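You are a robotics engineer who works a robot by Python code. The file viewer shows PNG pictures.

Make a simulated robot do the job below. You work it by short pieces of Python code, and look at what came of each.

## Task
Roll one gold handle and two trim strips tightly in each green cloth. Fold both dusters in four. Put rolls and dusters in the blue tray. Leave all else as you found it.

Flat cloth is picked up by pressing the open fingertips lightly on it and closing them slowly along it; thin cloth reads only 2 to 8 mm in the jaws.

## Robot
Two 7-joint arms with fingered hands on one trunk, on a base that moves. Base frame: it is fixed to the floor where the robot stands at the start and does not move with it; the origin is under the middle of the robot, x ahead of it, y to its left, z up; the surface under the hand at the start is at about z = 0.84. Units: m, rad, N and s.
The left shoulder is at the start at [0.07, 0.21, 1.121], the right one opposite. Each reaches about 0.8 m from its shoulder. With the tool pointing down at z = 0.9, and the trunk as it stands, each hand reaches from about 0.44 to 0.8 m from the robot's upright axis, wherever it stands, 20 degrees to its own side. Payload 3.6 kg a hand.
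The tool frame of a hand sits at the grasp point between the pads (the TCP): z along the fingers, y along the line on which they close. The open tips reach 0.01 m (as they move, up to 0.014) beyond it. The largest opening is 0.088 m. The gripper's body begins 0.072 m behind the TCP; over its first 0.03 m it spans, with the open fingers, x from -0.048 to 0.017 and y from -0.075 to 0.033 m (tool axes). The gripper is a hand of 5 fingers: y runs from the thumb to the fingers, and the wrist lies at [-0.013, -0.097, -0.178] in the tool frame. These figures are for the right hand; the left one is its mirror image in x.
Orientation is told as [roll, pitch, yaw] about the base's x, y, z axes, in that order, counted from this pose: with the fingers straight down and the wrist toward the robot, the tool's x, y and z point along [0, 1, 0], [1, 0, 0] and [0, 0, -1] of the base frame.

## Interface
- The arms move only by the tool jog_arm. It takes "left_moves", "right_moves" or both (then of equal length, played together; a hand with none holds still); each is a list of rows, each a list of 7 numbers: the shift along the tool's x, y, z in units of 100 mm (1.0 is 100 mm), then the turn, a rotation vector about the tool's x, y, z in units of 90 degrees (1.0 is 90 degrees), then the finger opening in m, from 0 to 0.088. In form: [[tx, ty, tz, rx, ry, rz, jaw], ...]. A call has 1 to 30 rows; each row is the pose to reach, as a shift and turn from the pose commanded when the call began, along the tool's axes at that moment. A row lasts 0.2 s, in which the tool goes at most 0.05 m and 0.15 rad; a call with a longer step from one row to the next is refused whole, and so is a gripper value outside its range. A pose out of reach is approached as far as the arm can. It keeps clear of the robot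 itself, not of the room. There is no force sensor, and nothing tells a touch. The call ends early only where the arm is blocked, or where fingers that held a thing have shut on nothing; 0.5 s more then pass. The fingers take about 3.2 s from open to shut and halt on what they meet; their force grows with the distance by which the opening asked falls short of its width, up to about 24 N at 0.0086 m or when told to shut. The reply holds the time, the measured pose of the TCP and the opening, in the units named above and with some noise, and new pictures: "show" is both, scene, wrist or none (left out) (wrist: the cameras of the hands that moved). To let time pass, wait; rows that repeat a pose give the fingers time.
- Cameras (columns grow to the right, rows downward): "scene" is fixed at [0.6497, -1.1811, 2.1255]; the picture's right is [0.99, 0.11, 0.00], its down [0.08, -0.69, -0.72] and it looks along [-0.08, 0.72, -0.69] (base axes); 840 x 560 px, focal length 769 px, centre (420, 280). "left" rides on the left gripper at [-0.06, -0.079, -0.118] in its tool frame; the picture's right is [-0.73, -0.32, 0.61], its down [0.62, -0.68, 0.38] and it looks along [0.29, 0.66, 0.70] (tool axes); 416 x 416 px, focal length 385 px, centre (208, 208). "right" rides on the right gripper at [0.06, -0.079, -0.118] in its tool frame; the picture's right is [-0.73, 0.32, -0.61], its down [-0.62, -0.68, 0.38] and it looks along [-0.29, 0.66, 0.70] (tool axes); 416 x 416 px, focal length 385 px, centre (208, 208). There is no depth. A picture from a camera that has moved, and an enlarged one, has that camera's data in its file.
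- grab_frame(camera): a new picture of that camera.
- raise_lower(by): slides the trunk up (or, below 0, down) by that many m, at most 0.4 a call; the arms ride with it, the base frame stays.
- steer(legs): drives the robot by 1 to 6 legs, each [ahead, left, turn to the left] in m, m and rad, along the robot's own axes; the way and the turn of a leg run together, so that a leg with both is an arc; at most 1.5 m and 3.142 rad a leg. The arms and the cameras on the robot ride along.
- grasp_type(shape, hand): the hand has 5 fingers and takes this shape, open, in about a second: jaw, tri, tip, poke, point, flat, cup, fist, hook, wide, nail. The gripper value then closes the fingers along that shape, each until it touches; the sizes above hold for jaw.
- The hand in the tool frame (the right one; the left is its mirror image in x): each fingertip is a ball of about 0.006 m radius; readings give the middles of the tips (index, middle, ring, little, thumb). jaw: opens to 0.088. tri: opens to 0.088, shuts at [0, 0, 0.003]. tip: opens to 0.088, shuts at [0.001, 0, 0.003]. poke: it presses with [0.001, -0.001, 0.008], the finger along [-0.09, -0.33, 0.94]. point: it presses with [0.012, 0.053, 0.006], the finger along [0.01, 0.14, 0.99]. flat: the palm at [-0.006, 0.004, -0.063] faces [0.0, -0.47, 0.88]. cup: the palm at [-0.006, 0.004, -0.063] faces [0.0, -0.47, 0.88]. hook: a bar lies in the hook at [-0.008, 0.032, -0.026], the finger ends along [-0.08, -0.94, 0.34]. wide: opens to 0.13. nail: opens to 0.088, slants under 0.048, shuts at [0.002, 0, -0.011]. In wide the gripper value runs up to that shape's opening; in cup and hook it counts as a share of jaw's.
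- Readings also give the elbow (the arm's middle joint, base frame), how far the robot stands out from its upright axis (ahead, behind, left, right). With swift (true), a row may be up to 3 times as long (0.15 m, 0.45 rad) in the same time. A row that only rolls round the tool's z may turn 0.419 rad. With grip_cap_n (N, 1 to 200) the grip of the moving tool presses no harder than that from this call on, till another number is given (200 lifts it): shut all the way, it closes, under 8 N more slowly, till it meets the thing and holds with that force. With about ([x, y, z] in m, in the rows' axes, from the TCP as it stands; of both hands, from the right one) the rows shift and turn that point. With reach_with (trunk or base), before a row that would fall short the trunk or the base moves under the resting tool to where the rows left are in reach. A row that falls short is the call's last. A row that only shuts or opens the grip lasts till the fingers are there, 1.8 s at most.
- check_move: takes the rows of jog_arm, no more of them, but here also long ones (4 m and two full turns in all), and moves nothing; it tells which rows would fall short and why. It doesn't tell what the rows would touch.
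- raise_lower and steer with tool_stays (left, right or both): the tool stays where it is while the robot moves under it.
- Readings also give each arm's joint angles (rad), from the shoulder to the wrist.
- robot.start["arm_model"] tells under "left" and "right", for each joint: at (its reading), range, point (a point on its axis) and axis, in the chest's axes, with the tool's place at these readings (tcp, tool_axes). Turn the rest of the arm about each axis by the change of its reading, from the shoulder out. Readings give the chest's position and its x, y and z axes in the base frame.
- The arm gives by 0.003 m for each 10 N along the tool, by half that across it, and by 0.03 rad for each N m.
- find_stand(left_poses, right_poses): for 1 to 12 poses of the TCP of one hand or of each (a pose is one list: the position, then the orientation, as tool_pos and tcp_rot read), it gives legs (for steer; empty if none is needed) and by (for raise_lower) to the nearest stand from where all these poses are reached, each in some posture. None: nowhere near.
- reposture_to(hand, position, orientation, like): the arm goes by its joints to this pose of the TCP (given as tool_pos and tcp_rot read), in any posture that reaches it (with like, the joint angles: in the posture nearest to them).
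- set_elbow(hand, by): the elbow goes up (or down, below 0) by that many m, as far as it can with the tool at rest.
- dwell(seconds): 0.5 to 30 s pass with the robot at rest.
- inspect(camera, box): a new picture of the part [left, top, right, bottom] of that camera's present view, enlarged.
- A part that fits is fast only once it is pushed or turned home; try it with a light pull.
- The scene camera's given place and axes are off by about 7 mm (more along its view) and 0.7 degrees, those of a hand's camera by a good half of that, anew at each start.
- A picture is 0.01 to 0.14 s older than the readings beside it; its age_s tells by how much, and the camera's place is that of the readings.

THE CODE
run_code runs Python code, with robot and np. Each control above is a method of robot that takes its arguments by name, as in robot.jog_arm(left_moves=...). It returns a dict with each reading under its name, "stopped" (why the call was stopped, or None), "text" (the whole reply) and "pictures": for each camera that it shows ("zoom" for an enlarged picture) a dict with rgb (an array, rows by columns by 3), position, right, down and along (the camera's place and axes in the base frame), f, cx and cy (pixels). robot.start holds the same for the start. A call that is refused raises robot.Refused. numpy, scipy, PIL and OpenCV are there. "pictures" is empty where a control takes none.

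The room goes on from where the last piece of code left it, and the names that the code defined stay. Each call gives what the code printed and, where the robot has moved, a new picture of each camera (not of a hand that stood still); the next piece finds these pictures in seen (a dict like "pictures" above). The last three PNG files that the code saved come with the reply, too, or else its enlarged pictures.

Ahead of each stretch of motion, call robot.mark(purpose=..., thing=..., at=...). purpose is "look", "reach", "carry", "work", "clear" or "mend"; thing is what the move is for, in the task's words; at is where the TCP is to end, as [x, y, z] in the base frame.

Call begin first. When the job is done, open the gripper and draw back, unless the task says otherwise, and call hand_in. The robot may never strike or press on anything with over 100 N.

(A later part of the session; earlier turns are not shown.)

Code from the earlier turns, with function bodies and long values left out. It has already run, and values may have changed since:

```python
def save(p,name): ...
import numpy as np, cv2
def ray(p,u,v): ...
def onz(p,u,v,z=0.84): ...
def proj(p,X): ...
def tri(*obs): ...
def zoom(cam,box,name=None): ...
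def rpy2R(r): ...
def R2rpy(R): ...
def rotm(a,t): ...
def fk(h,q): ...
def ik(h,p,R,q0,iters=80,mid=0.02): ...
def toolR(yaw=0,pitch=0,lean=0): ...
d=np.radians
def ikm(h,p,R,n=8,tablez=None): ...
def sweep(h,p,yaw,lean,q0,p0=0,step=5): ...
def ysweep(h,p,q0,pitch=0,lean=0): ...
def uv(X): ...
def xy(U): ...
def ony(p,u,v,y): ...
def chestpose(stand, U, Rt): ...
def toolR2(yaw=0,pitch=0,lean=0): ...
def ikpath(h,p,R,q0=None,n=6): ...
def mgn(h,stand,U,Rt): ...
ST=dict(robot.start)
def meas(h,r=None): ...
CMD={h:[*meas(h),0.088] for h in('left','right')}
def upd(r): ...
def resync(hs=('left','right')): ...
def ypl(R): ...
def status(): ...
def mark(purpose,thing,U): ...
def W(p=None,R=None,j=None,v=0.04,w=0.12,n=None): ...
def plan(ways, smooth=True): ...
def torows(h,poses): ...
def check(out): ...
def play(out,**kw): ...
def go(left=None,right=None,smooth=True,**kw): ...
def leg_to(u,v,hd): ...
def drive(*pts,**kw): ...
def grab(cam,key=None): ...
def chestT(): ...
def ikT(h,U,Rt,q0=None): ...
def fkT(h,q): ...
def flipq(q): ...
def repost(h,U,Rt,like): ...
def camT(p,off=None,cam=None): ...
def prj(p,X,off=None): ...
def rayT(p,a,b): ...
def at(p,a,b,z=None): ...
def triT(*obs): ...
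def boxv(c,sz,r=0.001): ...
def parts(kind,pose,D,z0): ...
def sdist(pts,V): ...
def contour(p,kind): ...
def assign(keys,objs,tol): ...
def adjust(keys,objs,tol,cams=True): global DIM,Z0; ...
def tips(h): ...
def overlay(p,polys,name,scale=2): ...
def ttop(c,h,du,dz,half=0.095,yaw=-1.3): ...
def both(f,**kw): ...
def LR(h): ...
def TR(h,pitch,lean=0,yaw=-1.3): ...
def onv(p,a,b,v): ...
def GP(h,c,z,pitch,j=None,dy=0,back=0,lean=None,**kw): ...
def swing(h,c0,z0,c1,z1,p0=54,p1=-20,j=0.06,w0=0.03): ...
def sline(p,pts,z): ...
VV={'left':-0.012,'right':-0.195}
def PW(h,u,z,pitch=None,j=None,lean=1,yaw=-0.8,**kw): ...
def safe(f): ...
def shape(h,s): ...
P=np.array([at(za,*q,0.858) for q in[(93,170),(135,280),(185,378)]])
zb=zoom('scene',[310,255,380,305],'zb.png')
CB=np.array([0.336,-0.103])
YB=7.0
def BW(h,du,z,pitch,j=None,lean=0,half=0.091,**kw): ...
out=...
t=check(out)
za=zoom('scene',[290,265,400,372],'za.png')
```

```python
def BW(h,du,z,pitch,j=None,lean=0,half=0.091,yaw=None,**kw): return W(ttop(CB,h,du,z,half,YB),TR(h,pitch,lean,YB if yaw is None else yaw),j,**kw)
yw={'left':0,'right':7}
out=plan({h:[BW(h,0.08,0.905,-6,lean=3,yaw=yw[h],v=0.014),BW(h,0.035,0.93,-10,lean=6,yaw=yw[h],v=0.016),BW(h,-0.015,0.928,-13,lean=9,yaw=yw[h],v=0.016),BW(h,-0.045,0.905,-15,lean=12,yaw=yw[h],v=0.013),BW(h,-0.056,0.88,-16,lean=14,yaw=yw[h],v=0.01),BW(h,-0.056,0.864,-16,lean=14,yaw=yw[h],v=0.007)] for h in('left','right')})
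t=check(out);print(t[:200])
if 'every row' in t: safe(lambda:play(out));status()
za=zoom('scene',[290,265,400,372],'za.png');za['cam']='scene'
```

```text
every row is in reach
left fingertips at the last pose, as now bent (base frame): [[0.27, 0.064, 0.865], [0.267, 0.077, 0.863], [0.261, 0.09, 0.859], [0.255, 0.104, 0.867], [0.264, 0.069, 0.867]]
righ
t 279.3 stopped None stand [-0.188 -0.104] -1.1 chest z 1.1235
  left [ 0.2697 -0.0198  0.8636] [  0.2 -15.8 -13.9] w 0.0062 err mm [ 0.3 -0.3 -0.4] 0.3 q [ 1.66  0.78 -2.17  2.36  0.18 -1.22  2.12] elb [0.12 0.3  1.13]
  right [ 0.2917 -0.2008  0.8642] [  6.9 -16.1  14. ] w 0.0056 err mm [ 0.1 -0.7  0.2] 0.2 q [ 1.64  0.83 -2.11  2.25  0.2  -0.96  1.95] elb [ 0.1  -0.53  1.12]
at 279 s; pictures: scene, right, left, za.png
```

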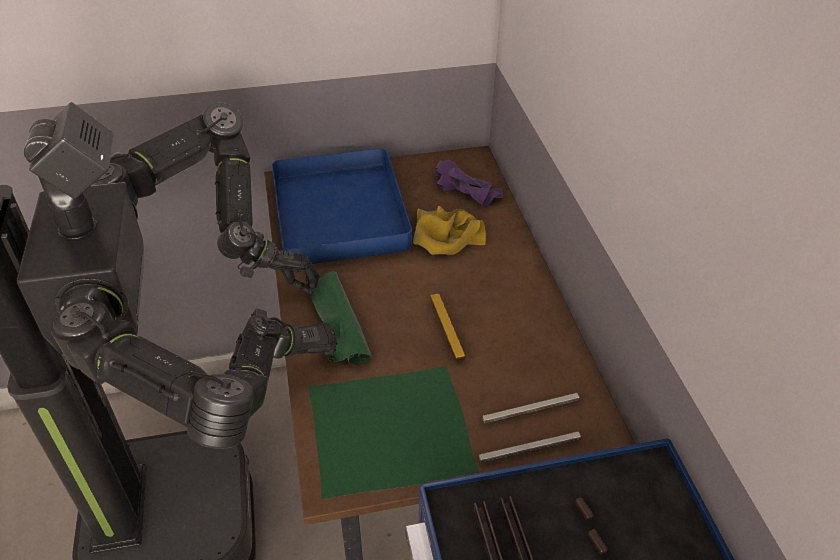

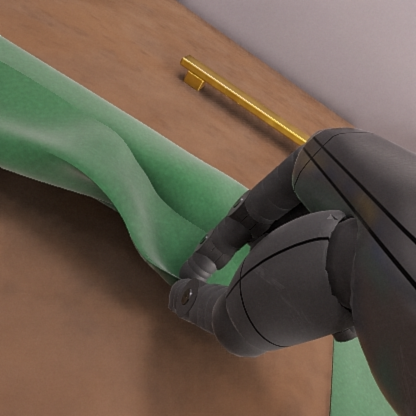

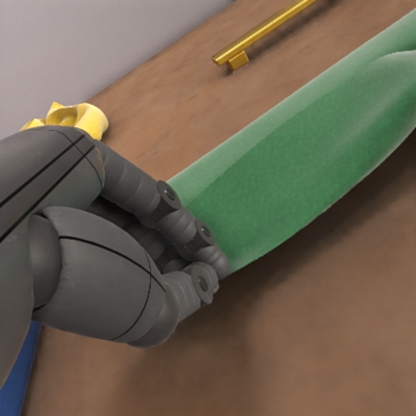

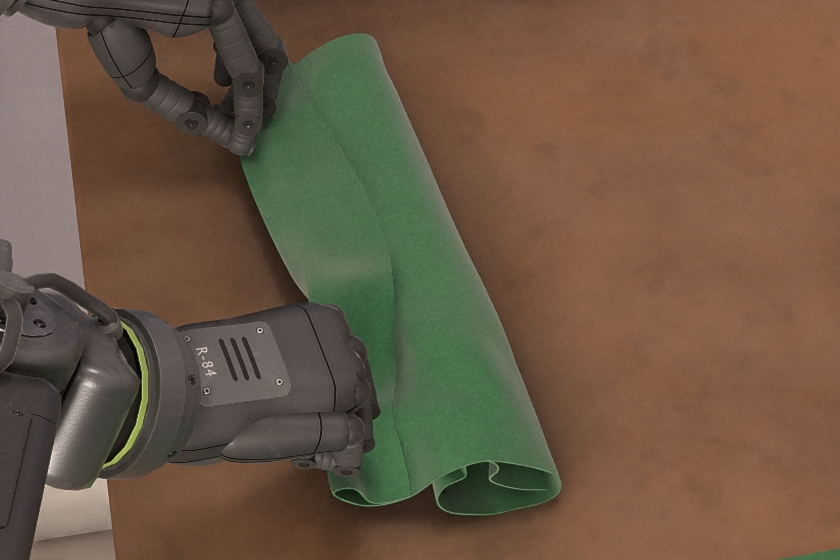

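```python
print('front',[at(za,*q,0.856)[:2] for q in[(380,55),(470,270),(556,480)]],'inner',onv(za,436,495,-0.237),onv(za,492,475,-0.237))
out=plan({h:[BW(h,-0.08,0.858,-8,lean=12,yaw=yw[h],v=0.005)] for h in('left','right')})
t=check(out);print(t[:100])
if 'every row' in t: safe(lambda:play(out));status()
za=zoom('scene',[290,265,400,372],'za.png');za['cam']='scene'
```

```text
front [array([0.3442, 0.0279]), array([ 0.3632, -0.116 ]), array([ 0.3792, -0.2424])] inner [ 0.3294 -0.237   0.8528] [ 0.3533 -0.237   0.8595]
every row is in reach
left fingertips at the last pose, as now bent (base frame): [[0.249, 0.054, 0.
t 280.8 stopped None stand [-0.188 -0.104] -1.1 chest z 1.1235
  left [ 0.246  -0.0228  0.858 ] [ -0.1  -8.2 -12.2] w 0.0062 err mm [ 0.5 -0.4  0. ] 0.3 q [ 1.68  0.77 -2.14  2.39  0.37 -1.21  2.08] elb [0.12 0.29 1.14]
  right [ 0.2674 -0.2037  0.8582] [ 7.2 -8.1 12. ] w 0.0056 err mm [-0.3 -0.6  0.2] 0.2 q [ 1.7   0.82 -2.13  2.28  0.41 -0.97  1.87] elb [ 0.1  -0.53  1.14]
at 281 s; pictures: scene, right, left, za.png
```

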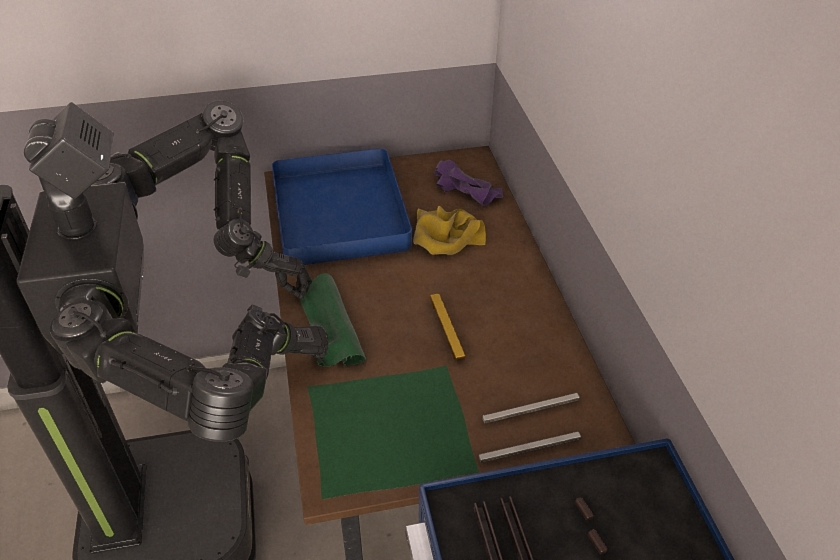

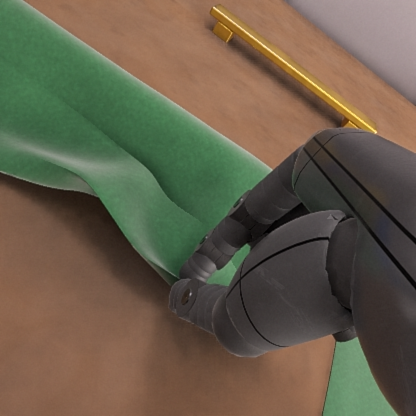

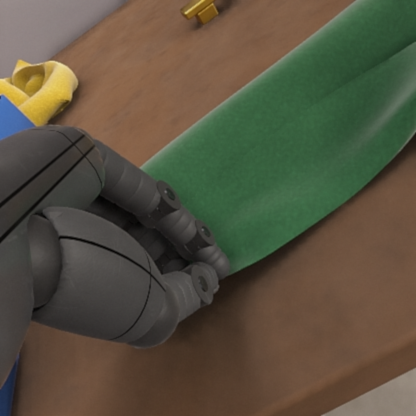

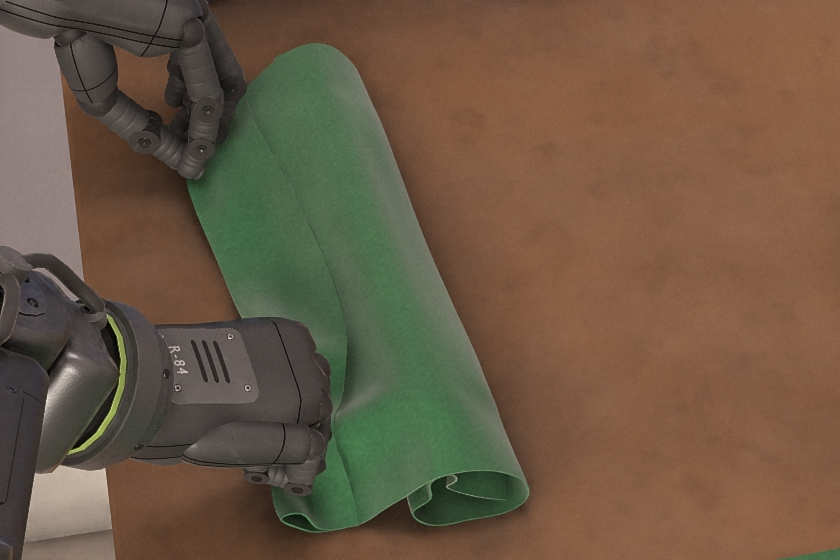

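```python
P=np.array([at(za,*q,0.858) for q in[(359,75),(398,175),(440,280),(485,380),(525,485)]]);print('front',P[:,:2],np.degrees(-np.arctan(np.polyfit(P[:,1],P[:,0],1)[0])),'inner',onv(za,411,500,-0.238))
CB=np.array([0.326,-0.104]);YB=7.5
mark('reach','green cloth roll',ttop(CB,'right',0,0.86,0.07,YB))
both(lambda h:[W(j=0.016,n=1)])
both(lambda h:[BW(h,-0.092,0.872,-6,0.018,lean=12,yaw=yw[h],v=0.007),BW(h,-0.075,0.90,-4,0.04,lean=11,yaw=yw[h],half=0.085,v=0.02),BW(h,0,0.90,0,0.075,lean=10,half=0.07,v=0.02)])
shape('right','jaw')
za=zoom('scene',[290,265,400,372],'za.png');za['cam']='scene'
```

```text
front [[ 0.3327  0.0146]
 [ 0.3408 -0.0532]
 [ 0.3493 -0.121 ]
 [ 0.3591 -0.1828]
 [ 0.3659 -0.244 ]] 7.456685737661276 inner [ 0.3188 -0.238   0.8534]
right jaw 0.0806 [[0.0052, 0.046, 0.003], [-0.0087, 0.046, 0.0033], [-0.0248, 0.0426, 0.0006], [-0.0365, 0.0402, -0.013], [0.0008, -0.0503, 0.0005]]
at 286 s; pictures: scene, right, left, za.png
```

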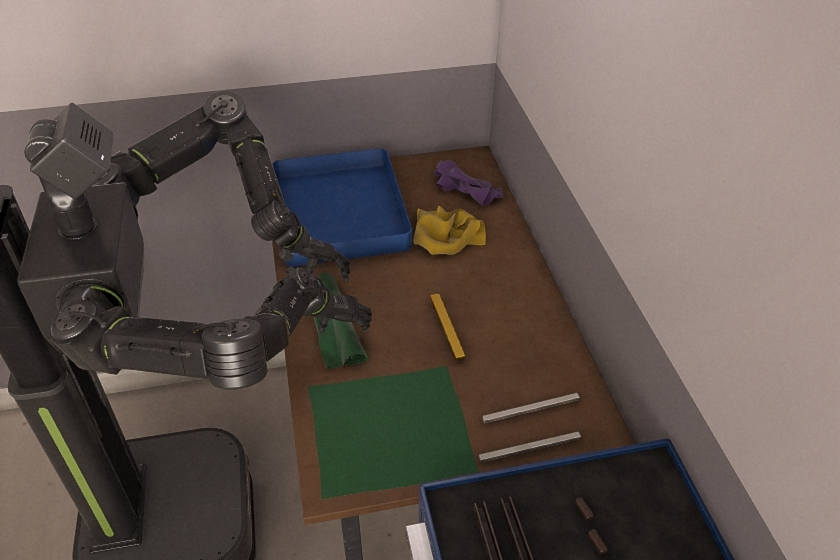

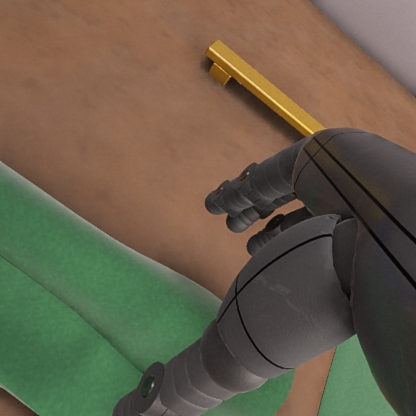

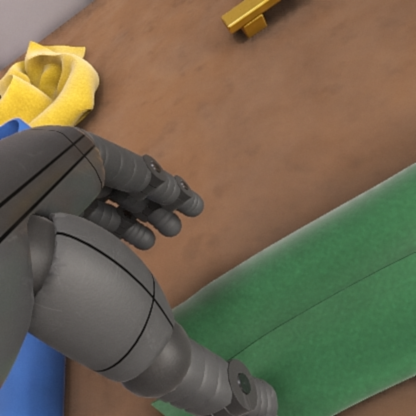

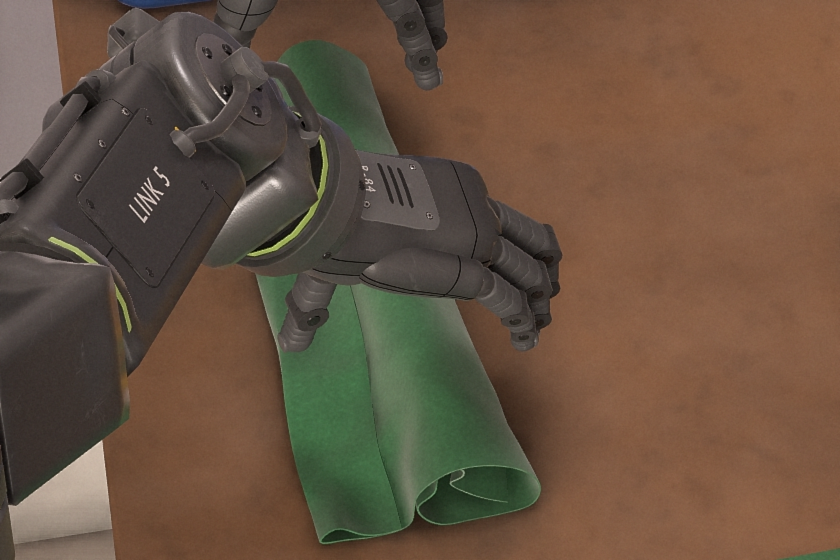

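```python
P=np.array([at(za,*q,0.858) for q in[(367,75),(395,150),(480,360),(538,480)]]);print('front',P[:,:2])
CB=np.array([0.329,-0.104]);YW=7.5;HALF=0.072;LEAN=9;CMD['right'][2]=0.08
both(lambda h:[GP(h,CB,0.868,-4,0.066,v=0.012),GP(h,CB,0.856,-4,0.064,v=0.006)])
both(lambda h:[W(j=0.0,n=1),W(n=1)],grip_cap_n=12)
print(ST['left_grip_width'],ST['right_grip_width'],tips('left')[[0,4]],tips('right')[[0,4]])
za=zoom('scene',[290,265,400,372],'za.png');za['cam']='scene'
```

```text
front [[ 0.3363  0.0138]
 [ 0.3418 -0.0372]
 [ 0.3588 -0.1711]
 [ 0.3716 -0.2425]]
0.0059 0.0143 [[ 0.3134 -0.0407  0.8646]
 [ 0.2871 -0.0392  0.8598]] [[ 0.3405 -0.1674  0.8622]
 [ 0.3165 -0.1777  0.8606]]
at 291 s; pictures: scene, right, left, za.png
```

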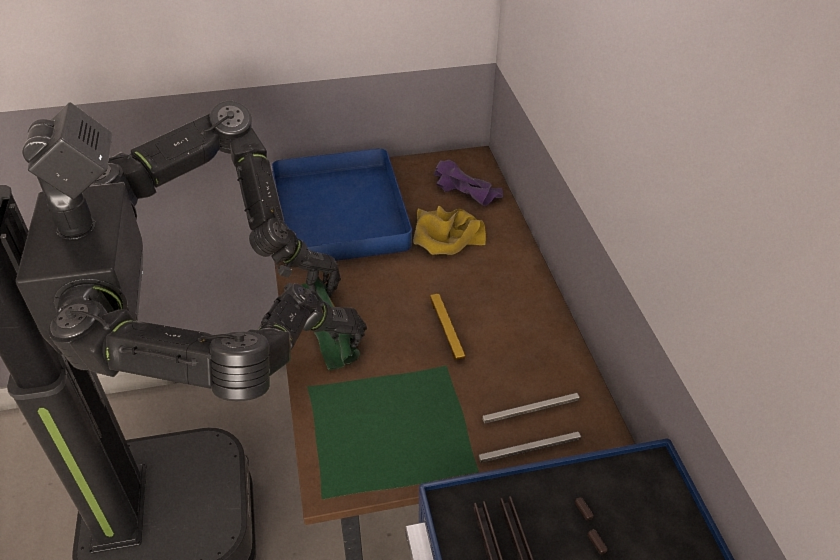

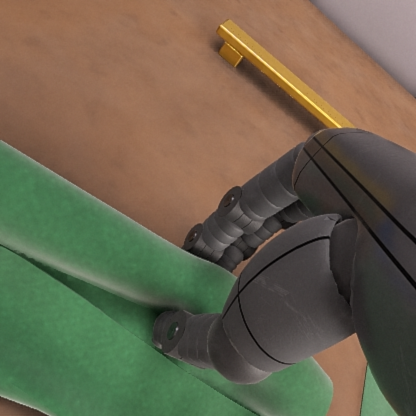

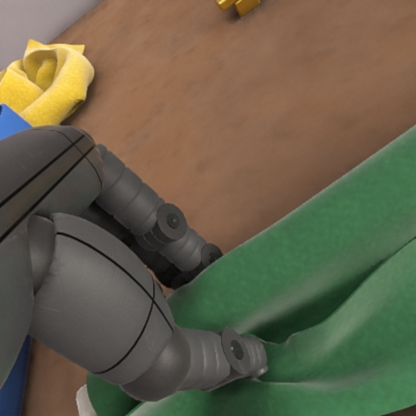

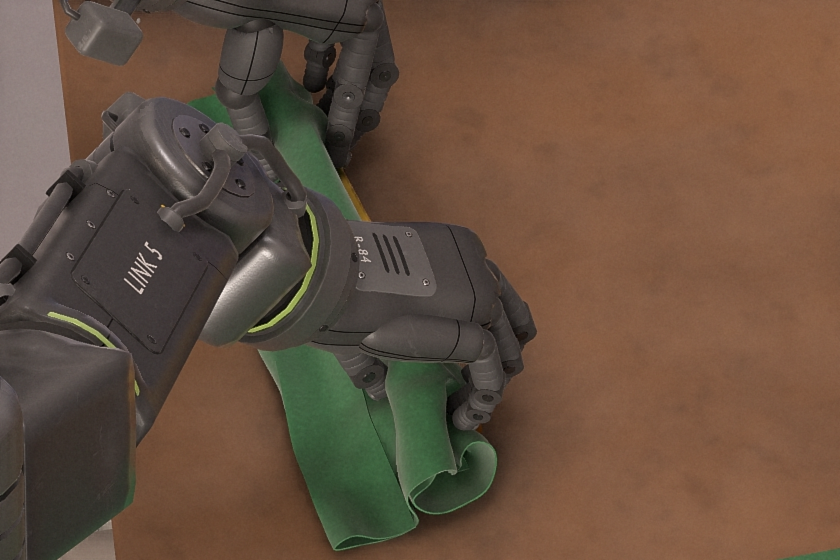

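```python
status();print(tips('left'),tips('right'))
zb=zoom('scene',[310,272,370,322],'zb.png');zb['cam']='scene'
zc=zoom('left',[40,280,200,416],'zc.png');zc['cam']='left'
zd=zoom('scene',[320,335,375,372],'zd.png');zd['cam']='scene'
```

```text
t 291.4 stopped None stand [-0.188 -0.104] -1.1 chest z 1.123
  left [ 0.3164 -0.0334  0.8646] [ 7.3 -4.1 -9. ] w 0.0059 err mm [-2.9 -1.3  5.6] 0.3 q [ 1.74  0.61 -2.09  2.08  0.68 -1.16  2.  ] elb [0.15 0.25 1.16]
  right [ 0.3358 -0.1751  0.8639] [ 7.6 -3.9  9.2] w 0.0143 err mm [-2.5  0.8  4.9] 0.3 q [ 1.75  0.6  -2.1   1.96  0.73 -0.85  1.7 ] elb [ 0.14 -0.47  1.16]
[[ 0.3134 -0.0407  0.8646]
 [ 0.3191 -0.0234  0.859 ]
 [ 0.3125 -0.0119  0.8605]
 [ 0.3117  0.0023  0.8695]
 [ 0.2871 -0.0392  0.8598]] [[ 0.3405 -0.1674  0.8622]
 [ 0.3554 -0.1813  0.8595]
 [ 0.3465 -0.197   0.8608]
 [ 0.3468 -0.2106  0.868 ]
 [ 0.3165 -0.1777  0.8606]]
at 294 s; pictures: zb.png, zc.png, zd.png
```

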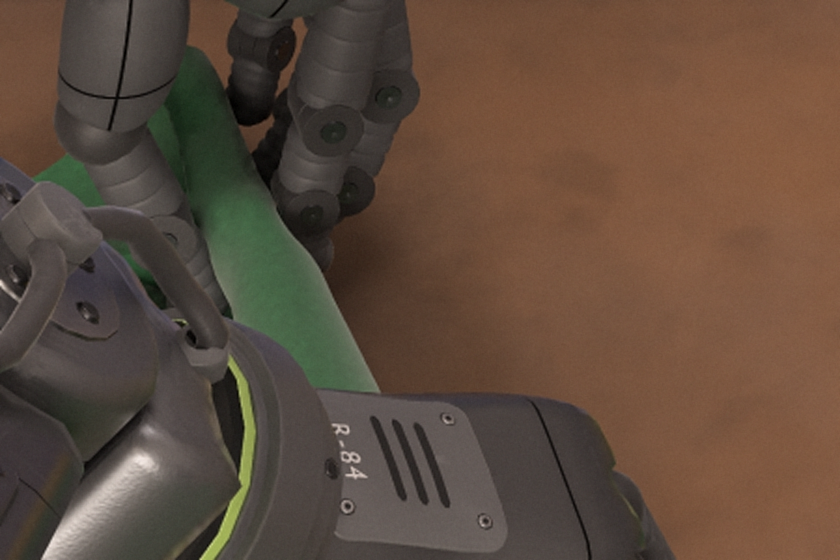

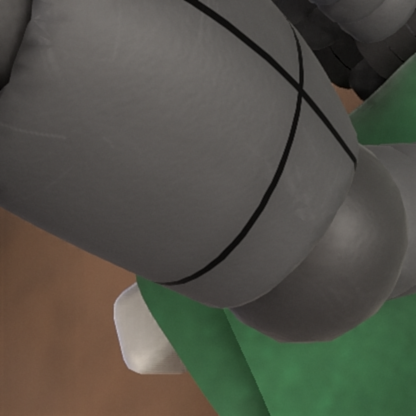

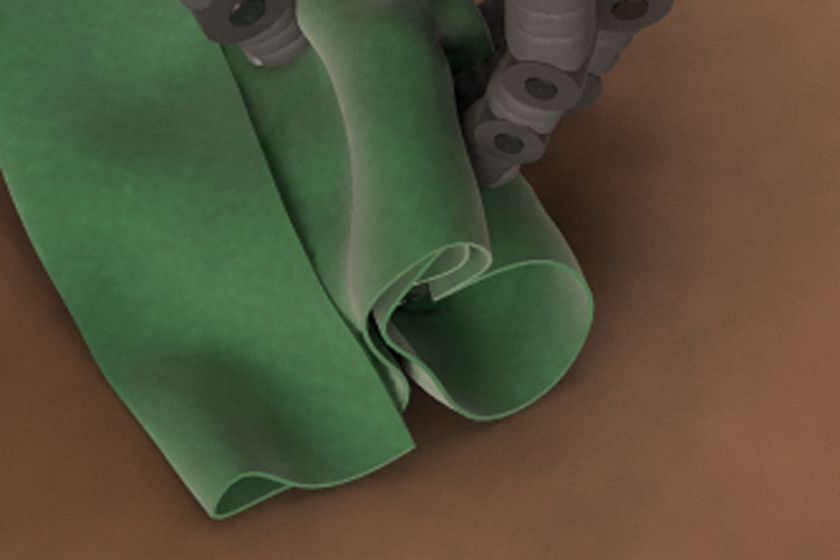

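```python
for z in(0.845,0.851):print([at(zc,*q,z) for q in[(115,310),(128,372),(185,372),(140,285),(215,412)]])
print('ridge',[at(zb,*q,0.874)[:2] for q in[(200,70),(240,200),(300,330)]],[at(zd,*q,0.874)[:2] for q in[(370,20),(420,200)]])
print('hem',[at(zd,*q,0.843)[:2] for q in[(215,517),(412,447),(222,45),(2,180)]],at(za,190,102,0.843))
ze=zoom('scene',[295,262,345,300],'ze.png');ze['cam']='scene'
```

```text
[array([0.3154, 0.0457, 0.845 ]), array([0.3035, 0.0421, 0.845 ]), array([0.2996, 0.0296, 0.845 ]), array([0.3178, 0.0399, 0.845 ]), array([0.2916, 0.0236, 0.845 ])]
[array([0.312 , 0.0398, 0.851 ]), array([0.3007, 0.0364, 0.851 ]), array([0.2969, 0.0245, 0.851 ]), array([0.3143, 0.0342, 0.851 ]), array([0.2892, 0.0187, 0.851 ])]
ridge [array([0.302 , 0.0082]), array([ 0.3051, -0.0327]), array([ 0.3122, -0.0732])] [array([ 0.3298, -0.1871]), array([ 0.3316, -0.2229])]
hem [array([ 0.2961, -0.2489]), array([ 0.3256, -0.2421]), array([ 0.3097, -0.1594]), array([ 0.2744, -0.1788])] [0.2552 0.0292 0.843 ]
at 296 s; pictures: ze.png
```

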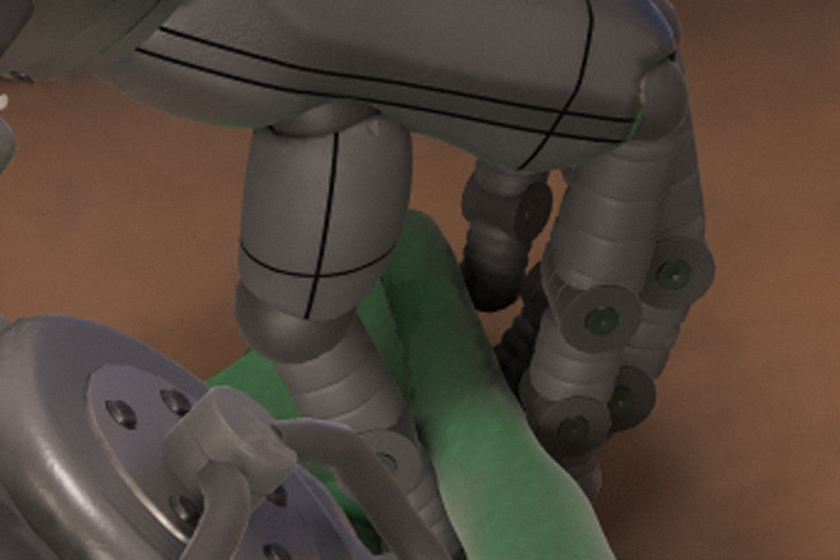

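```python
YB=11.0;ax=np.array([np.cos(d(YB)),np.sin(d(YB)),0])
TP={'left':np.array([0.275,-0.040,0]),'right':np.array([0.304,-0.179,0])}
def THW(h,back,zt,j,pitch=-3,lean=9,**kw):
    # pose that puts the thumb tip's middle at TP - back along the roll's cross axis, height zt
    R=TR(h,pitch,lean,YB);a=j/2+0.006;zz=0.003 if j<0.07 else 0.0015
    return W(TP[h]-ax*back+[0,0,zt]+R[:,1]*a-R[:,2]*zz,R,j,**kw)
mark('mend','green cloth',[0.29,-0.185,0.855])
both(lambda h:[W(meas(h)[0]+[0,0,0.001],n=1),THW(h,0,0.861,0.044,n=7),THW(h,0,0.8495,0.044,n=3),THW(h,0.048,0.8485,0.088,n=10),THW(h,0.052,0.856,0.088,n=2)],smooth=False)
status()
za=zoom('scene',[285,265,395,372],'za.png');za['cam']='scene'
```

```text
t 301.3 stopped None stand [-0.188 -0.104] -1.1 chest z 1.1222
  left [ 0.2729 -0.0409  0.8598] [10.9 -3.2 -9. ] w 0.0809 err mm [ 0.1 -0.7 -0.3] 0.2 q [ 1.78  0.55 -2.13  2.23  0.68 -1.29  2.2 ] elb [0.16 0.24 1.16]
  right [ 0.3022 -0.1803  0.8605] [11.1 -3.   9.1] w 0.088 err mm [ 0.3 -0.7  0.4] 0.2 q [ 1.78  0.66 -2.13  2.09  0.68 -0.86  1.7 ] elb [ 0.13 -0.49  1.16]
at 301 s; pictures: scene, right, left, za.png
```

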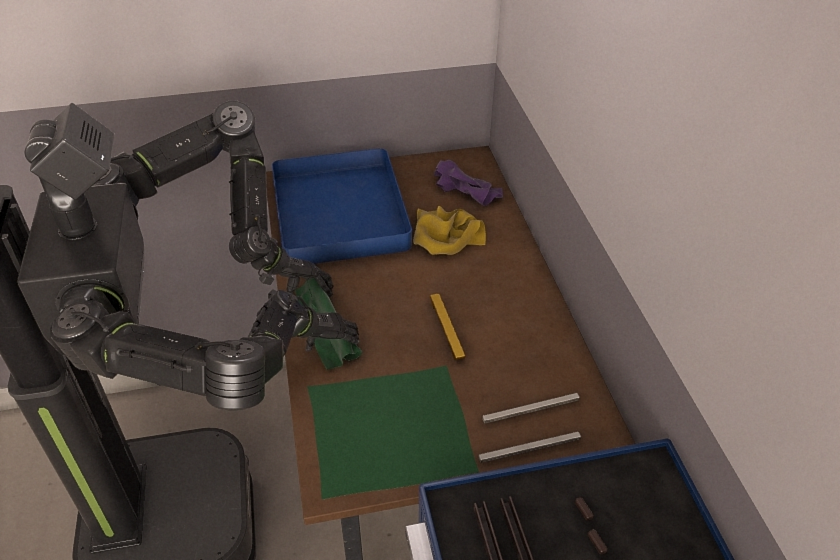

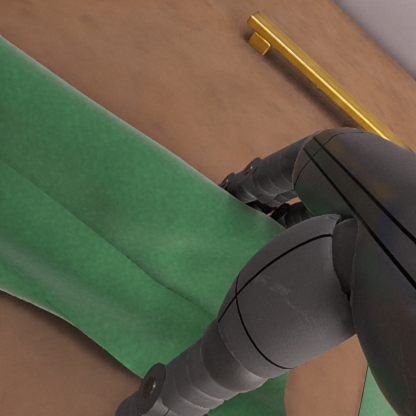

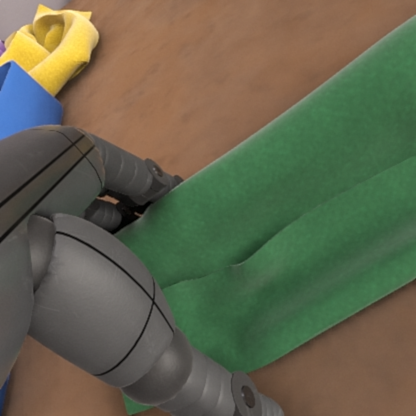

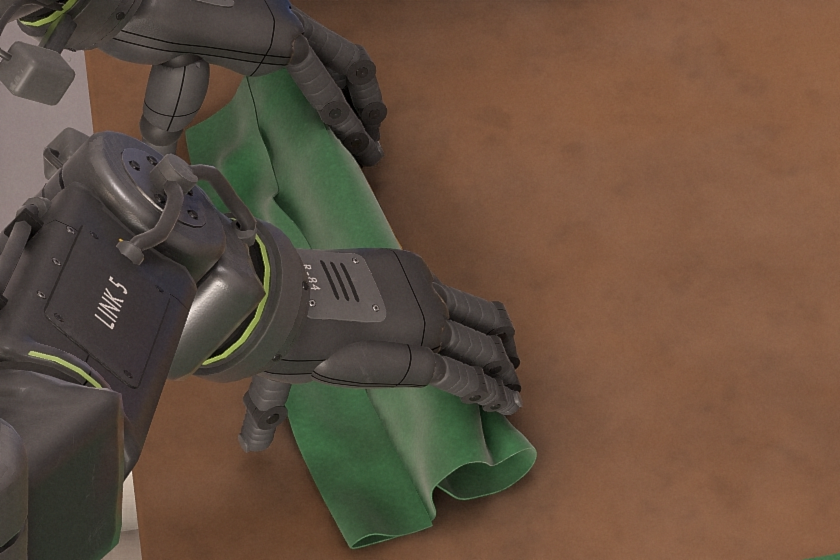

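```python
pr=grab('right');pl=grab('left')
print('hem edge',at(pr,165,285,0.85),at(pr,100,232,0.85),at(pl,235,265,0.85),at(pl,300,222,0.85))
print('fold',at(pr,130,370,0.843),at(pl,290,352,0.843))
both(lambda h:[THW(h,0.04,0.862,0.084,n=1),THW(h,0.003,0.861,0.046,n=7),THW(h,0.003,0.852,0.046,n=2),THW(h,0.003,0.8462,0.046,n=2),THW(h,0.021,0.846,0.062,n=4)],smooth=False)
status();print(tips('left')[4],tips('right')[4])
za=zoom('scene',[285,265,395,372],'za.png');za['cam']='scene'
```

```text
hem edge [ 0.2985 -0.1726  0.85  ] [ 0.2967 -0.1393  0.85  ] [ 0.2825 -0.0494  0.85  ] [ 0.2891 -0.0805  0.85  ]
fold [ 0.267  -0.1823  0.843 ] [ 0.2445 -0.0603  0.843 ]
t 307.1 stopped None stand [-0.188 -0.104] -1.1 chest z 1.1229
  left [ 0.2909 -0.037   0.8516] [10.9 -2.9 -9. ] w 0.0645 err mm [ 0.5 -0.5  0.7] 0.1 q [ 1.76  0.56 -2.14  2.16  0.67 -1.23  2.16] elb [0.16 0.24 1.16]
  right [ 0.3196 -0.1764  0.852 ] [11.  -2.9  9.1] w 0.0654 err mm [0.  0.  1.1] 0.1 q [ 1.75  0.62 -2.13  2.01  0.7  -0.82  1.68] elb [ 0.13 -0.48  1.16]
[ 0.2492 -0.0451  0.8478] [ 0.2805 -0.183   0.8466]
at 307 s; pictures: scene, right, left, za.png
```

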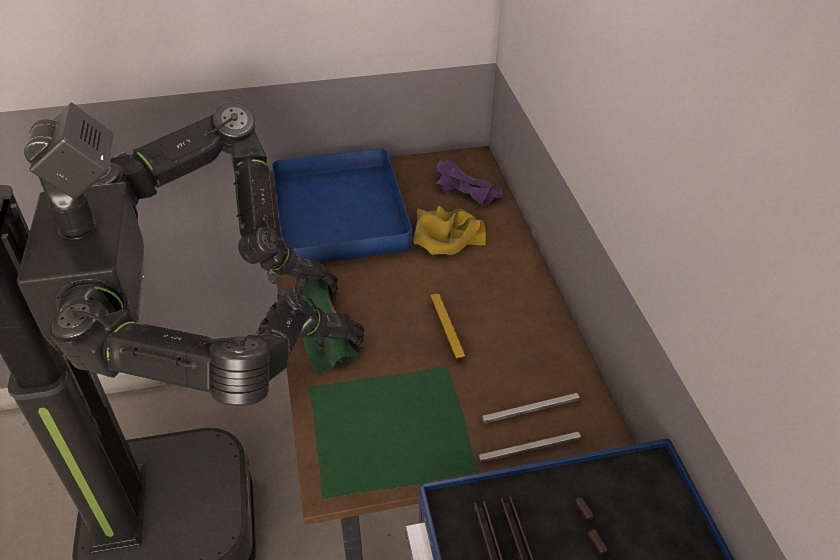

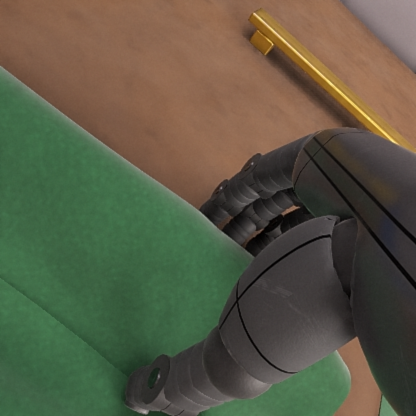

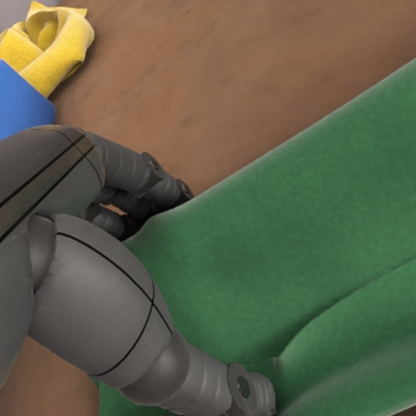

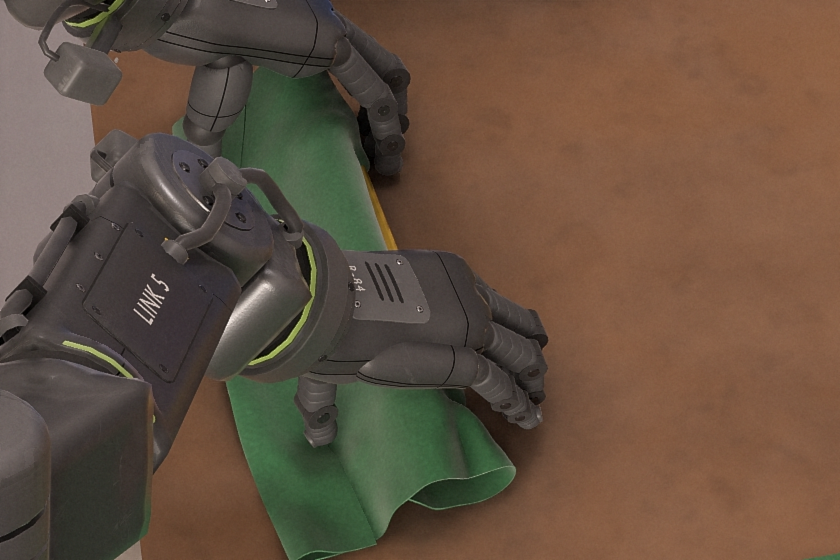

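```python
zb=zoom('scene',[318,285,358,325],'zb.png');zb['cam']='scene'
zd=zoom('scene',[315,335,370,375],'zd.png');zd['cam']='scene'
print([at(za,*q,0.848)[:2] for q in[(368,172),(397,248)]])
```

```text
[array([ 0.3171, -0.0359]), array([ 0.3232, -0.0858])]
at 307 s; pictures: zb.png, zd.png
```

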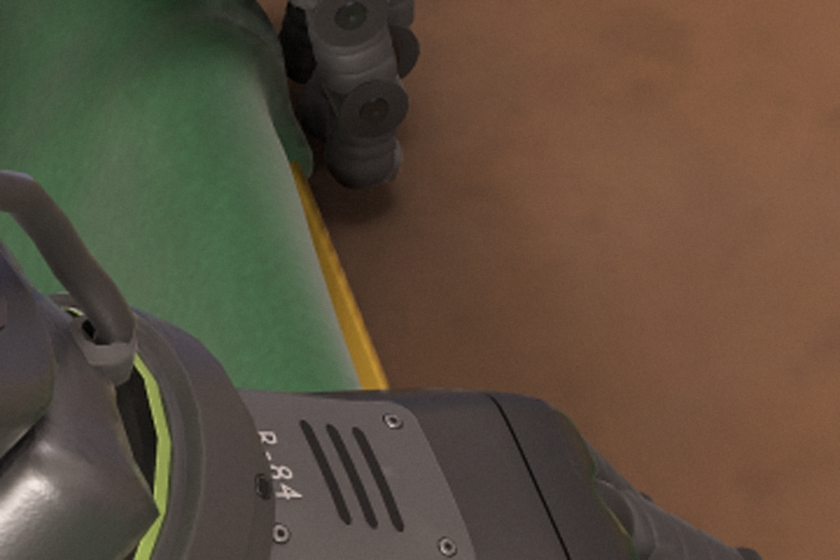

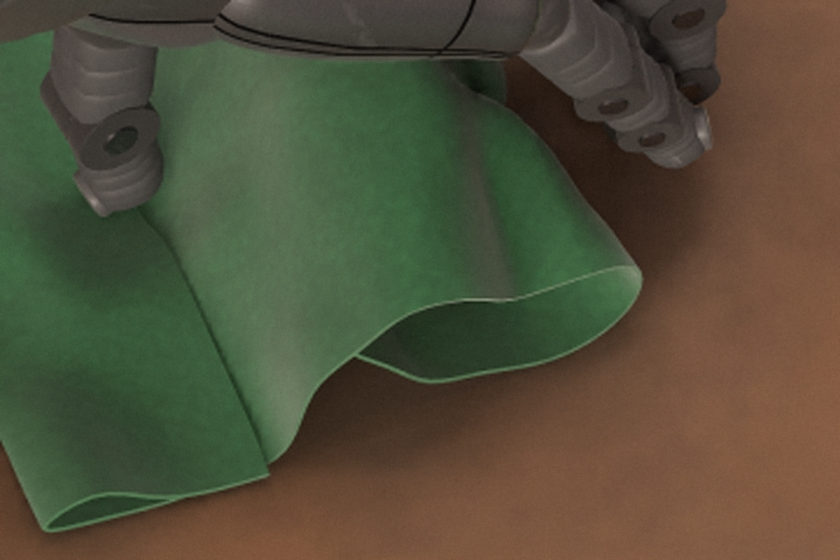

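```python
mark('mend','green cloth',[0.268,-0.222,0.87])
def SR(h,lean=0,pitch=0,yaw=0):
    # side pinch: wrist outward, closing along v; lean>0 tips the wrist away from the robot
    return rotm([0,0,1],d(yaw))@rotm([0,1,0],d(lean))@toolR2(90*LR(h),pitch,0)
both(lambda h:[W(meas(h)[0]+[0,0,0.012],n=2),W(meas(h)[0]+[0,-0.01*LR(h),0.045],v=0.02)])
for h in('left','right'): shape(h,'tip')
out=plan({'left':[W([0.243,-0.01,0.885],SR('left',0,-1,11),0.04,w=0.14)],'right':[W([0.275,-0.215,0.885],SR('right',0,-1,11),0.04,w=0.14)]})
t=check(out);print(t[:200])
if 'every row' in t: play(out);status()
za=zoom('scene',[285,265,395,378],'za.png');za['cam']='scene'
```

```text
STOP stopped in row 4 (left hand): the held thing left the tool; the commanded pose is now the measured one ['left', 'right'] t: 308.4
left_tool_pos: [0.2864, 0.0618, 0.8806]
left_tcp_rot: [-0.157, -0.054, 0.513]
left_grip_width: 0.0642
left_shape: jaw
left_fingertips: [[-0.0051, 0.0372, 0.0038], [0.0108, 0.0365, 0.0031], [0.0221, 0.037, -0.0006], [0.0361, 0.0387, -0.0121], [0.0001, -0.0367, 0.0036]]
left_joint angles: [1.82, 0.599, -2.107, 2.196, 0.745, -1.248, 2.112]
left_elbow: [0.061, 0.285, 1.175]
right_tool_pos: [0.3609, -0.0714, 0.8813]
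right_tcp_rot: [0.159, -0.054, 0.517]
right_grip_width: 0.0598
right_shape: jaw
right_fingertips: [[0.0051, 0.0373, 0.0045], [-0.0102, 0.0374, 0.0031], [-0.0232, 0.0371, -0.000
t 308.4 stopped stopped in row 4 (left hand): the held thing left the tool; the commanded pose is now the measured one stand [-0.188 -0.104] -1.1 chest z 1.1229
  left [ 0.2912 -0.0323  0.8806] [10.9 -3.1 -9. ] w 0.0642 err mm [  0.3  -5.3 -16. ] 0.1 q [ 1.82  0.6  -2.11  2.2   0.74 -1.25  2.11] elb [0.15 0.25 1.18]
  right [ 0.3196 -0.1822  0.8813] [11.1 -3.1  9.1] w 0.0598 err mm [ -0.    4.2 -15.7] 0.2 q [ 1.82  0.66 -2.12  2.05  0.78 -0.83  1.63] elb [ 0.12 -0.49  1.17]
Traceback (most recent call last):
  File "code87", line 6, in <module>
    both(lambda h:[W(meas(h)[0]+[0,0,0.012],n=2),W(meas(h)[0]+[0,-0.01*LR(h),0.045],v=0.02)])
    ~~~~^^^^^^^^^^^^^^^^^^^^^^^^^^^^^^^^^^^^^^^^^^^^^^^^^^^^^^^^^^^^^^^^^^^^^^^^^^^^^^^^^^^^^
  File "code26", line 7, in both
    def both(f,**kw): return go(left=f('left'),right=f('right'),**kw)
                             ~~^^^^^^^^^^^^^^^^^^^^^^^^^^^^^^^^^^^^^^
  File "code13", line 60, in go
    return play(plan({h:w for h,w in(('left',left),('right',right)) if w},smooth),**kw)
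  File "code13", line 57, in play
    print('STOP',r['stopped'],bad,r['text'][:600]);status();resync(list(out));raise RuntimeError('stopped')
                                                                              ^^^^^^^^^^^^^^^^^^^^^^^^^^^^^
RuntimeError: stopped
at 308 s; pictures: scene, right, left
```

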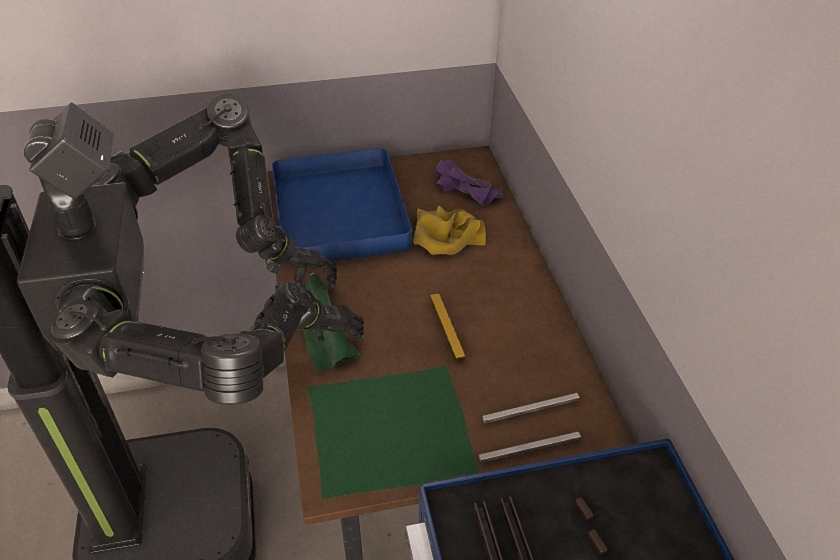

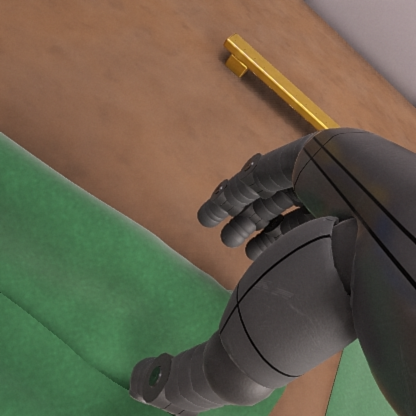

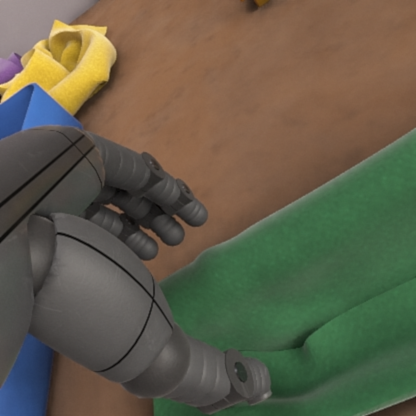

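```python
both(lambda h:[W(meas(h)[0]+[0,-0.006*LR(h),0.018],v=0.02)])
for h in('left','right'): shape(h,'tip')
out=plan({'left':[W([0.243,-0.01,0.885],SR('left',0,-1,11),0.04,w=0.14)],'right':[W([0.275,-0.215,0.885],SR('right',0,-1,11),0.04,w=0.14)]})
t=check(out);print(t[:300])
if 'every row' in t: play(out);status()
za=zoom('scene',[285,265,395,378],'za.png');za['cam']='scene'
```

```text
left tip 0.0766 [[-0.0001, 0.0486, 0.0016], [0.0081, -0.0029, -0.0378], [0.0206, -0.0068, -0.044], [0.0308, -0.0074, -0.0469], [-0.0004, -0.0497, 0.0014]]
right tip 0.0794 [[-0.0003, 0.0466, 0.0029], [-0.0077, -0.0031, -0.0358], [-0.0211, -0.0056, -0.0431], [-0.0309, -0.0086, -0.0478], [0.0, -0.0495, 0.0008]]
every row is in reach
left fingertips at the last pose, as now bent (base frame): [[0.258, 0.025, 0.884], [0.239, 0.075, 0.924], [0.249, 0.084, 0.932], [0.256, 0.09, 0.936], [0.209, 0.111, 0.883]]
right fingertips at the last pose, as now bent (base frame): [[0.306, -0.075, 0.883], [0.338, -0.116, 0
t 316.3 stopped None stand [-0.188 -0.104] -1.1 chest z 1.123
  left [ 0.243  -0.0105  0.8855] [-79.1  -1.2   0.1] w 0.0391 err mm [ 0.  -0.5  0.5] 0.3 q [ 1.81  0.92 -2.07  2.07  1.82 -0.6  -0.41] elb [0.09 0.33 1.16]
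  right [ 0.2752 -0.215   0.8851] [100.9  -1.1   0.1] w 0.0366 err mm [ 0.2 -0.   0.1] 0.2 q [ 1.62  0.78 -1.82  1.72  2.17 -0.96 -1.1 ] elb [ 0.11 -0.52  1.13]
at 316 s; pictures: scene, right, left, za.png
```

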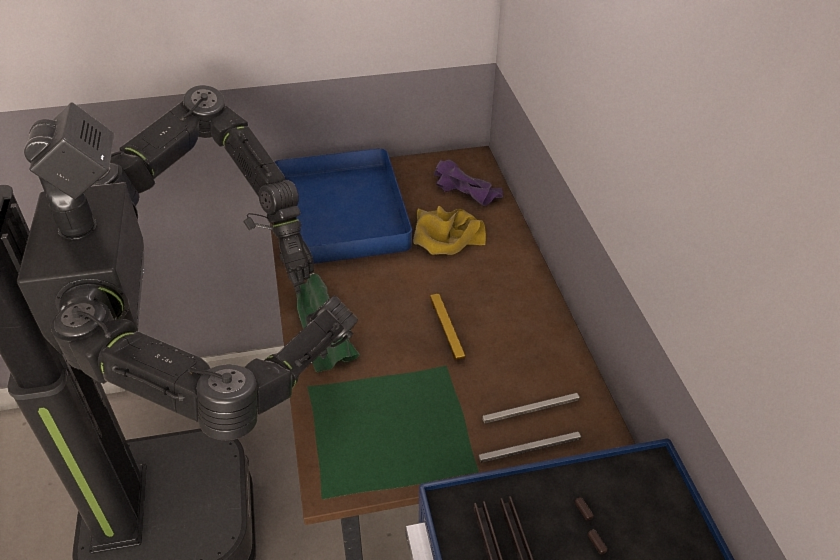

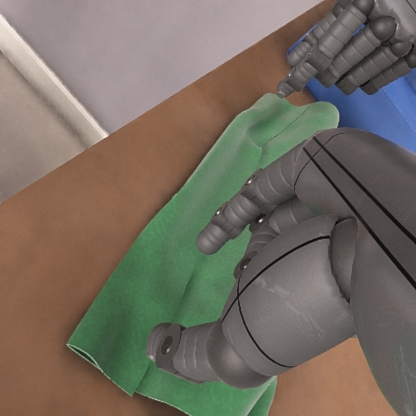

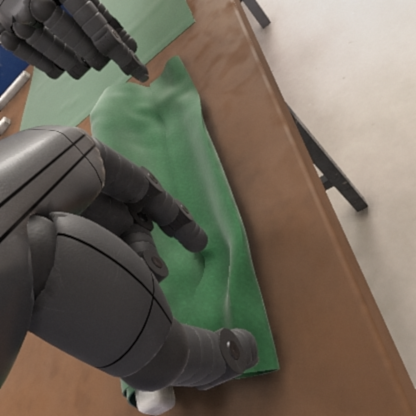

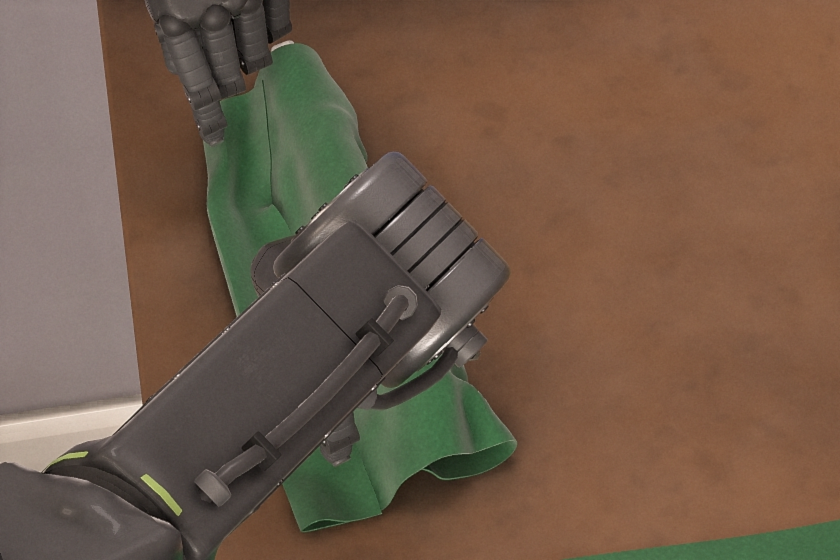

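```python
pr=grab('right');pl=grab('left')
cR=at(pr,67,345,0.842);cL=at(pl,278,372,0.842);print(cR,at(pr,132,396,0.843),cL,at(pl,155,405,0.851))
ay=np.array([-np.sin(d(11)),np.cos(d(11)),0])
PP={'right':cR+ax*0.013+ay*0.032,'left':cL+ax*0.013-ay*0.032}
def Z(p,z): return np.array([p[0],p[1],z])
both(lambda h:[W(Z(PP[h],0.857),j=0.04,v=0.012),W(Z(PP[h],0.8475),v=0.004),W(j=0.0,n=9),W(n=2)],grip_cap_n=15)
print(ST['left_grip_width'],ST['right_grip_width'])
safe(lambda:both(lambda h:[W(Z(PP[h]+ax*0.012,0.885),v=0.01),W(Z(PP[h]+ax*0.055,0.915),SR(h,10,-1,11),v=0.014)]))
status()
za=zoom('scene',[285,255,405,378],'za.png');za['cam']='scene'
```

```text
[ 0.2606 -0.251   0.842 ] [ 0.2951 -0.2479  0.843 ] [0.2454 0.0175 0.842 ] [0.309  0.0147 0.851 ]
0.0099 0.0115
t 323.6 stopped None stand [-0.188 -0.104] -1.1 chest z 1.1213
  left [ 0.3182 -0.0006  0.9153] [-78.8  -1.1  -9.9] w 0.0099 err mm [-0.1  0.4  0.3] 0.1 q [ 1.71  0.78 -1.87  1.61  2.24 -0.92 -0.75] elb [0.12 0.3  1.14]
  right [ 0.3207 -0.2062  0.9155] [100.7  -0.9   9.9] w 0.0112 err mm [-0.5  0.4  0.5] 0.2 q [ 1.64  0.58 -1.79  1.34  2.35 -1.24 -1.15] elb [ 0.14 -0.47  1.13]
at 324 s; pictures: scene, right, left, za.png
```

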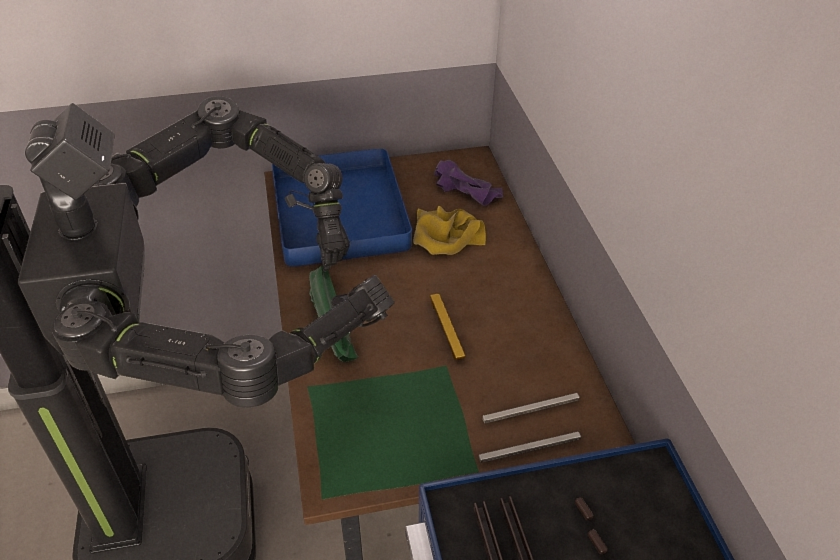

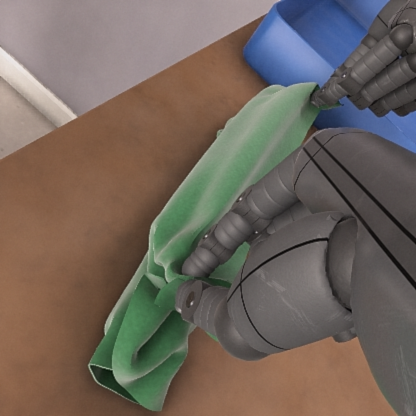

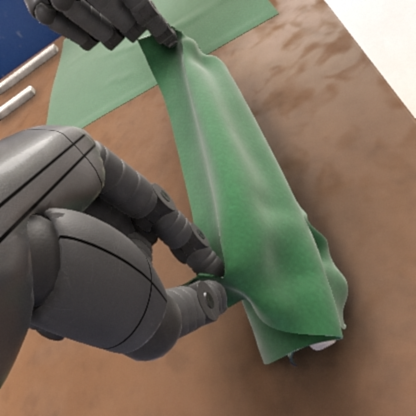

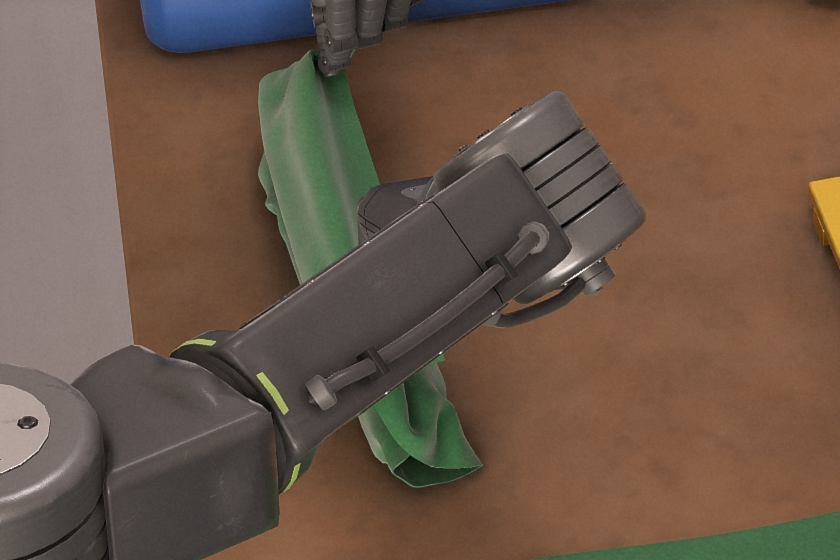

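```python
out=plan({h:[W(Z(PP[h]+ax*0.11,0.925),SR(h,0,-1,6),v=0.018),W(Z(PP[h]+ax*0.165,0.895),SR(h,-10,-1,0),v=0.016),W(Z(PP[h]+ax*0.18,0.875),v=0.012)] for h in('left','right')})
t=check(out);print(t[:300])
if 'every row' in t: safe(lambda:play(out));status()
za=zoom('scene',[285,255,435,378],'za.png');za['cam']='scene'
```

```text
every row is in reach
left fingertips at the last pose, as now bent (base frame): [[0.41, 0.155, 0.874], [0.409, 0.164, 0.925], [0.42, 0.169, 0.933], [0.428, 0.174, 0.939], [0.411, 0.167, 0.876]]
right fingertips at the last pose, as now bent (base frame): [[0.476, -0.026, 0.874], [0.478, -0.036, 0.
t 328.5 stopped None stand [-0.188 -0.104] -1.1 chest z 1.1231
  left [0.4414 0.0227 0.8751] [-90.3  -0.9  10. ] w 0.0099 err mm [ 0.4 -0.2  0.1] 0.1 q [ 1.52  0.58 -1.73  1.09  2.21 -0.97 -1.34] elb [0.16 0.24 1.1 ]
  right [ 0.4443 -0.1827  0.8747] [90.2 -1.2 -9.9] w 0.0112 err mm [ 0.4  0.  -0.3] 0.2 q [ 1.52  0.4  -1.73  0.99  2.2  -0.95 -1.29] elb [ 0.17 -0.42  1.1 ]
at 329 s; pictures: scene, right, left, za.png
```

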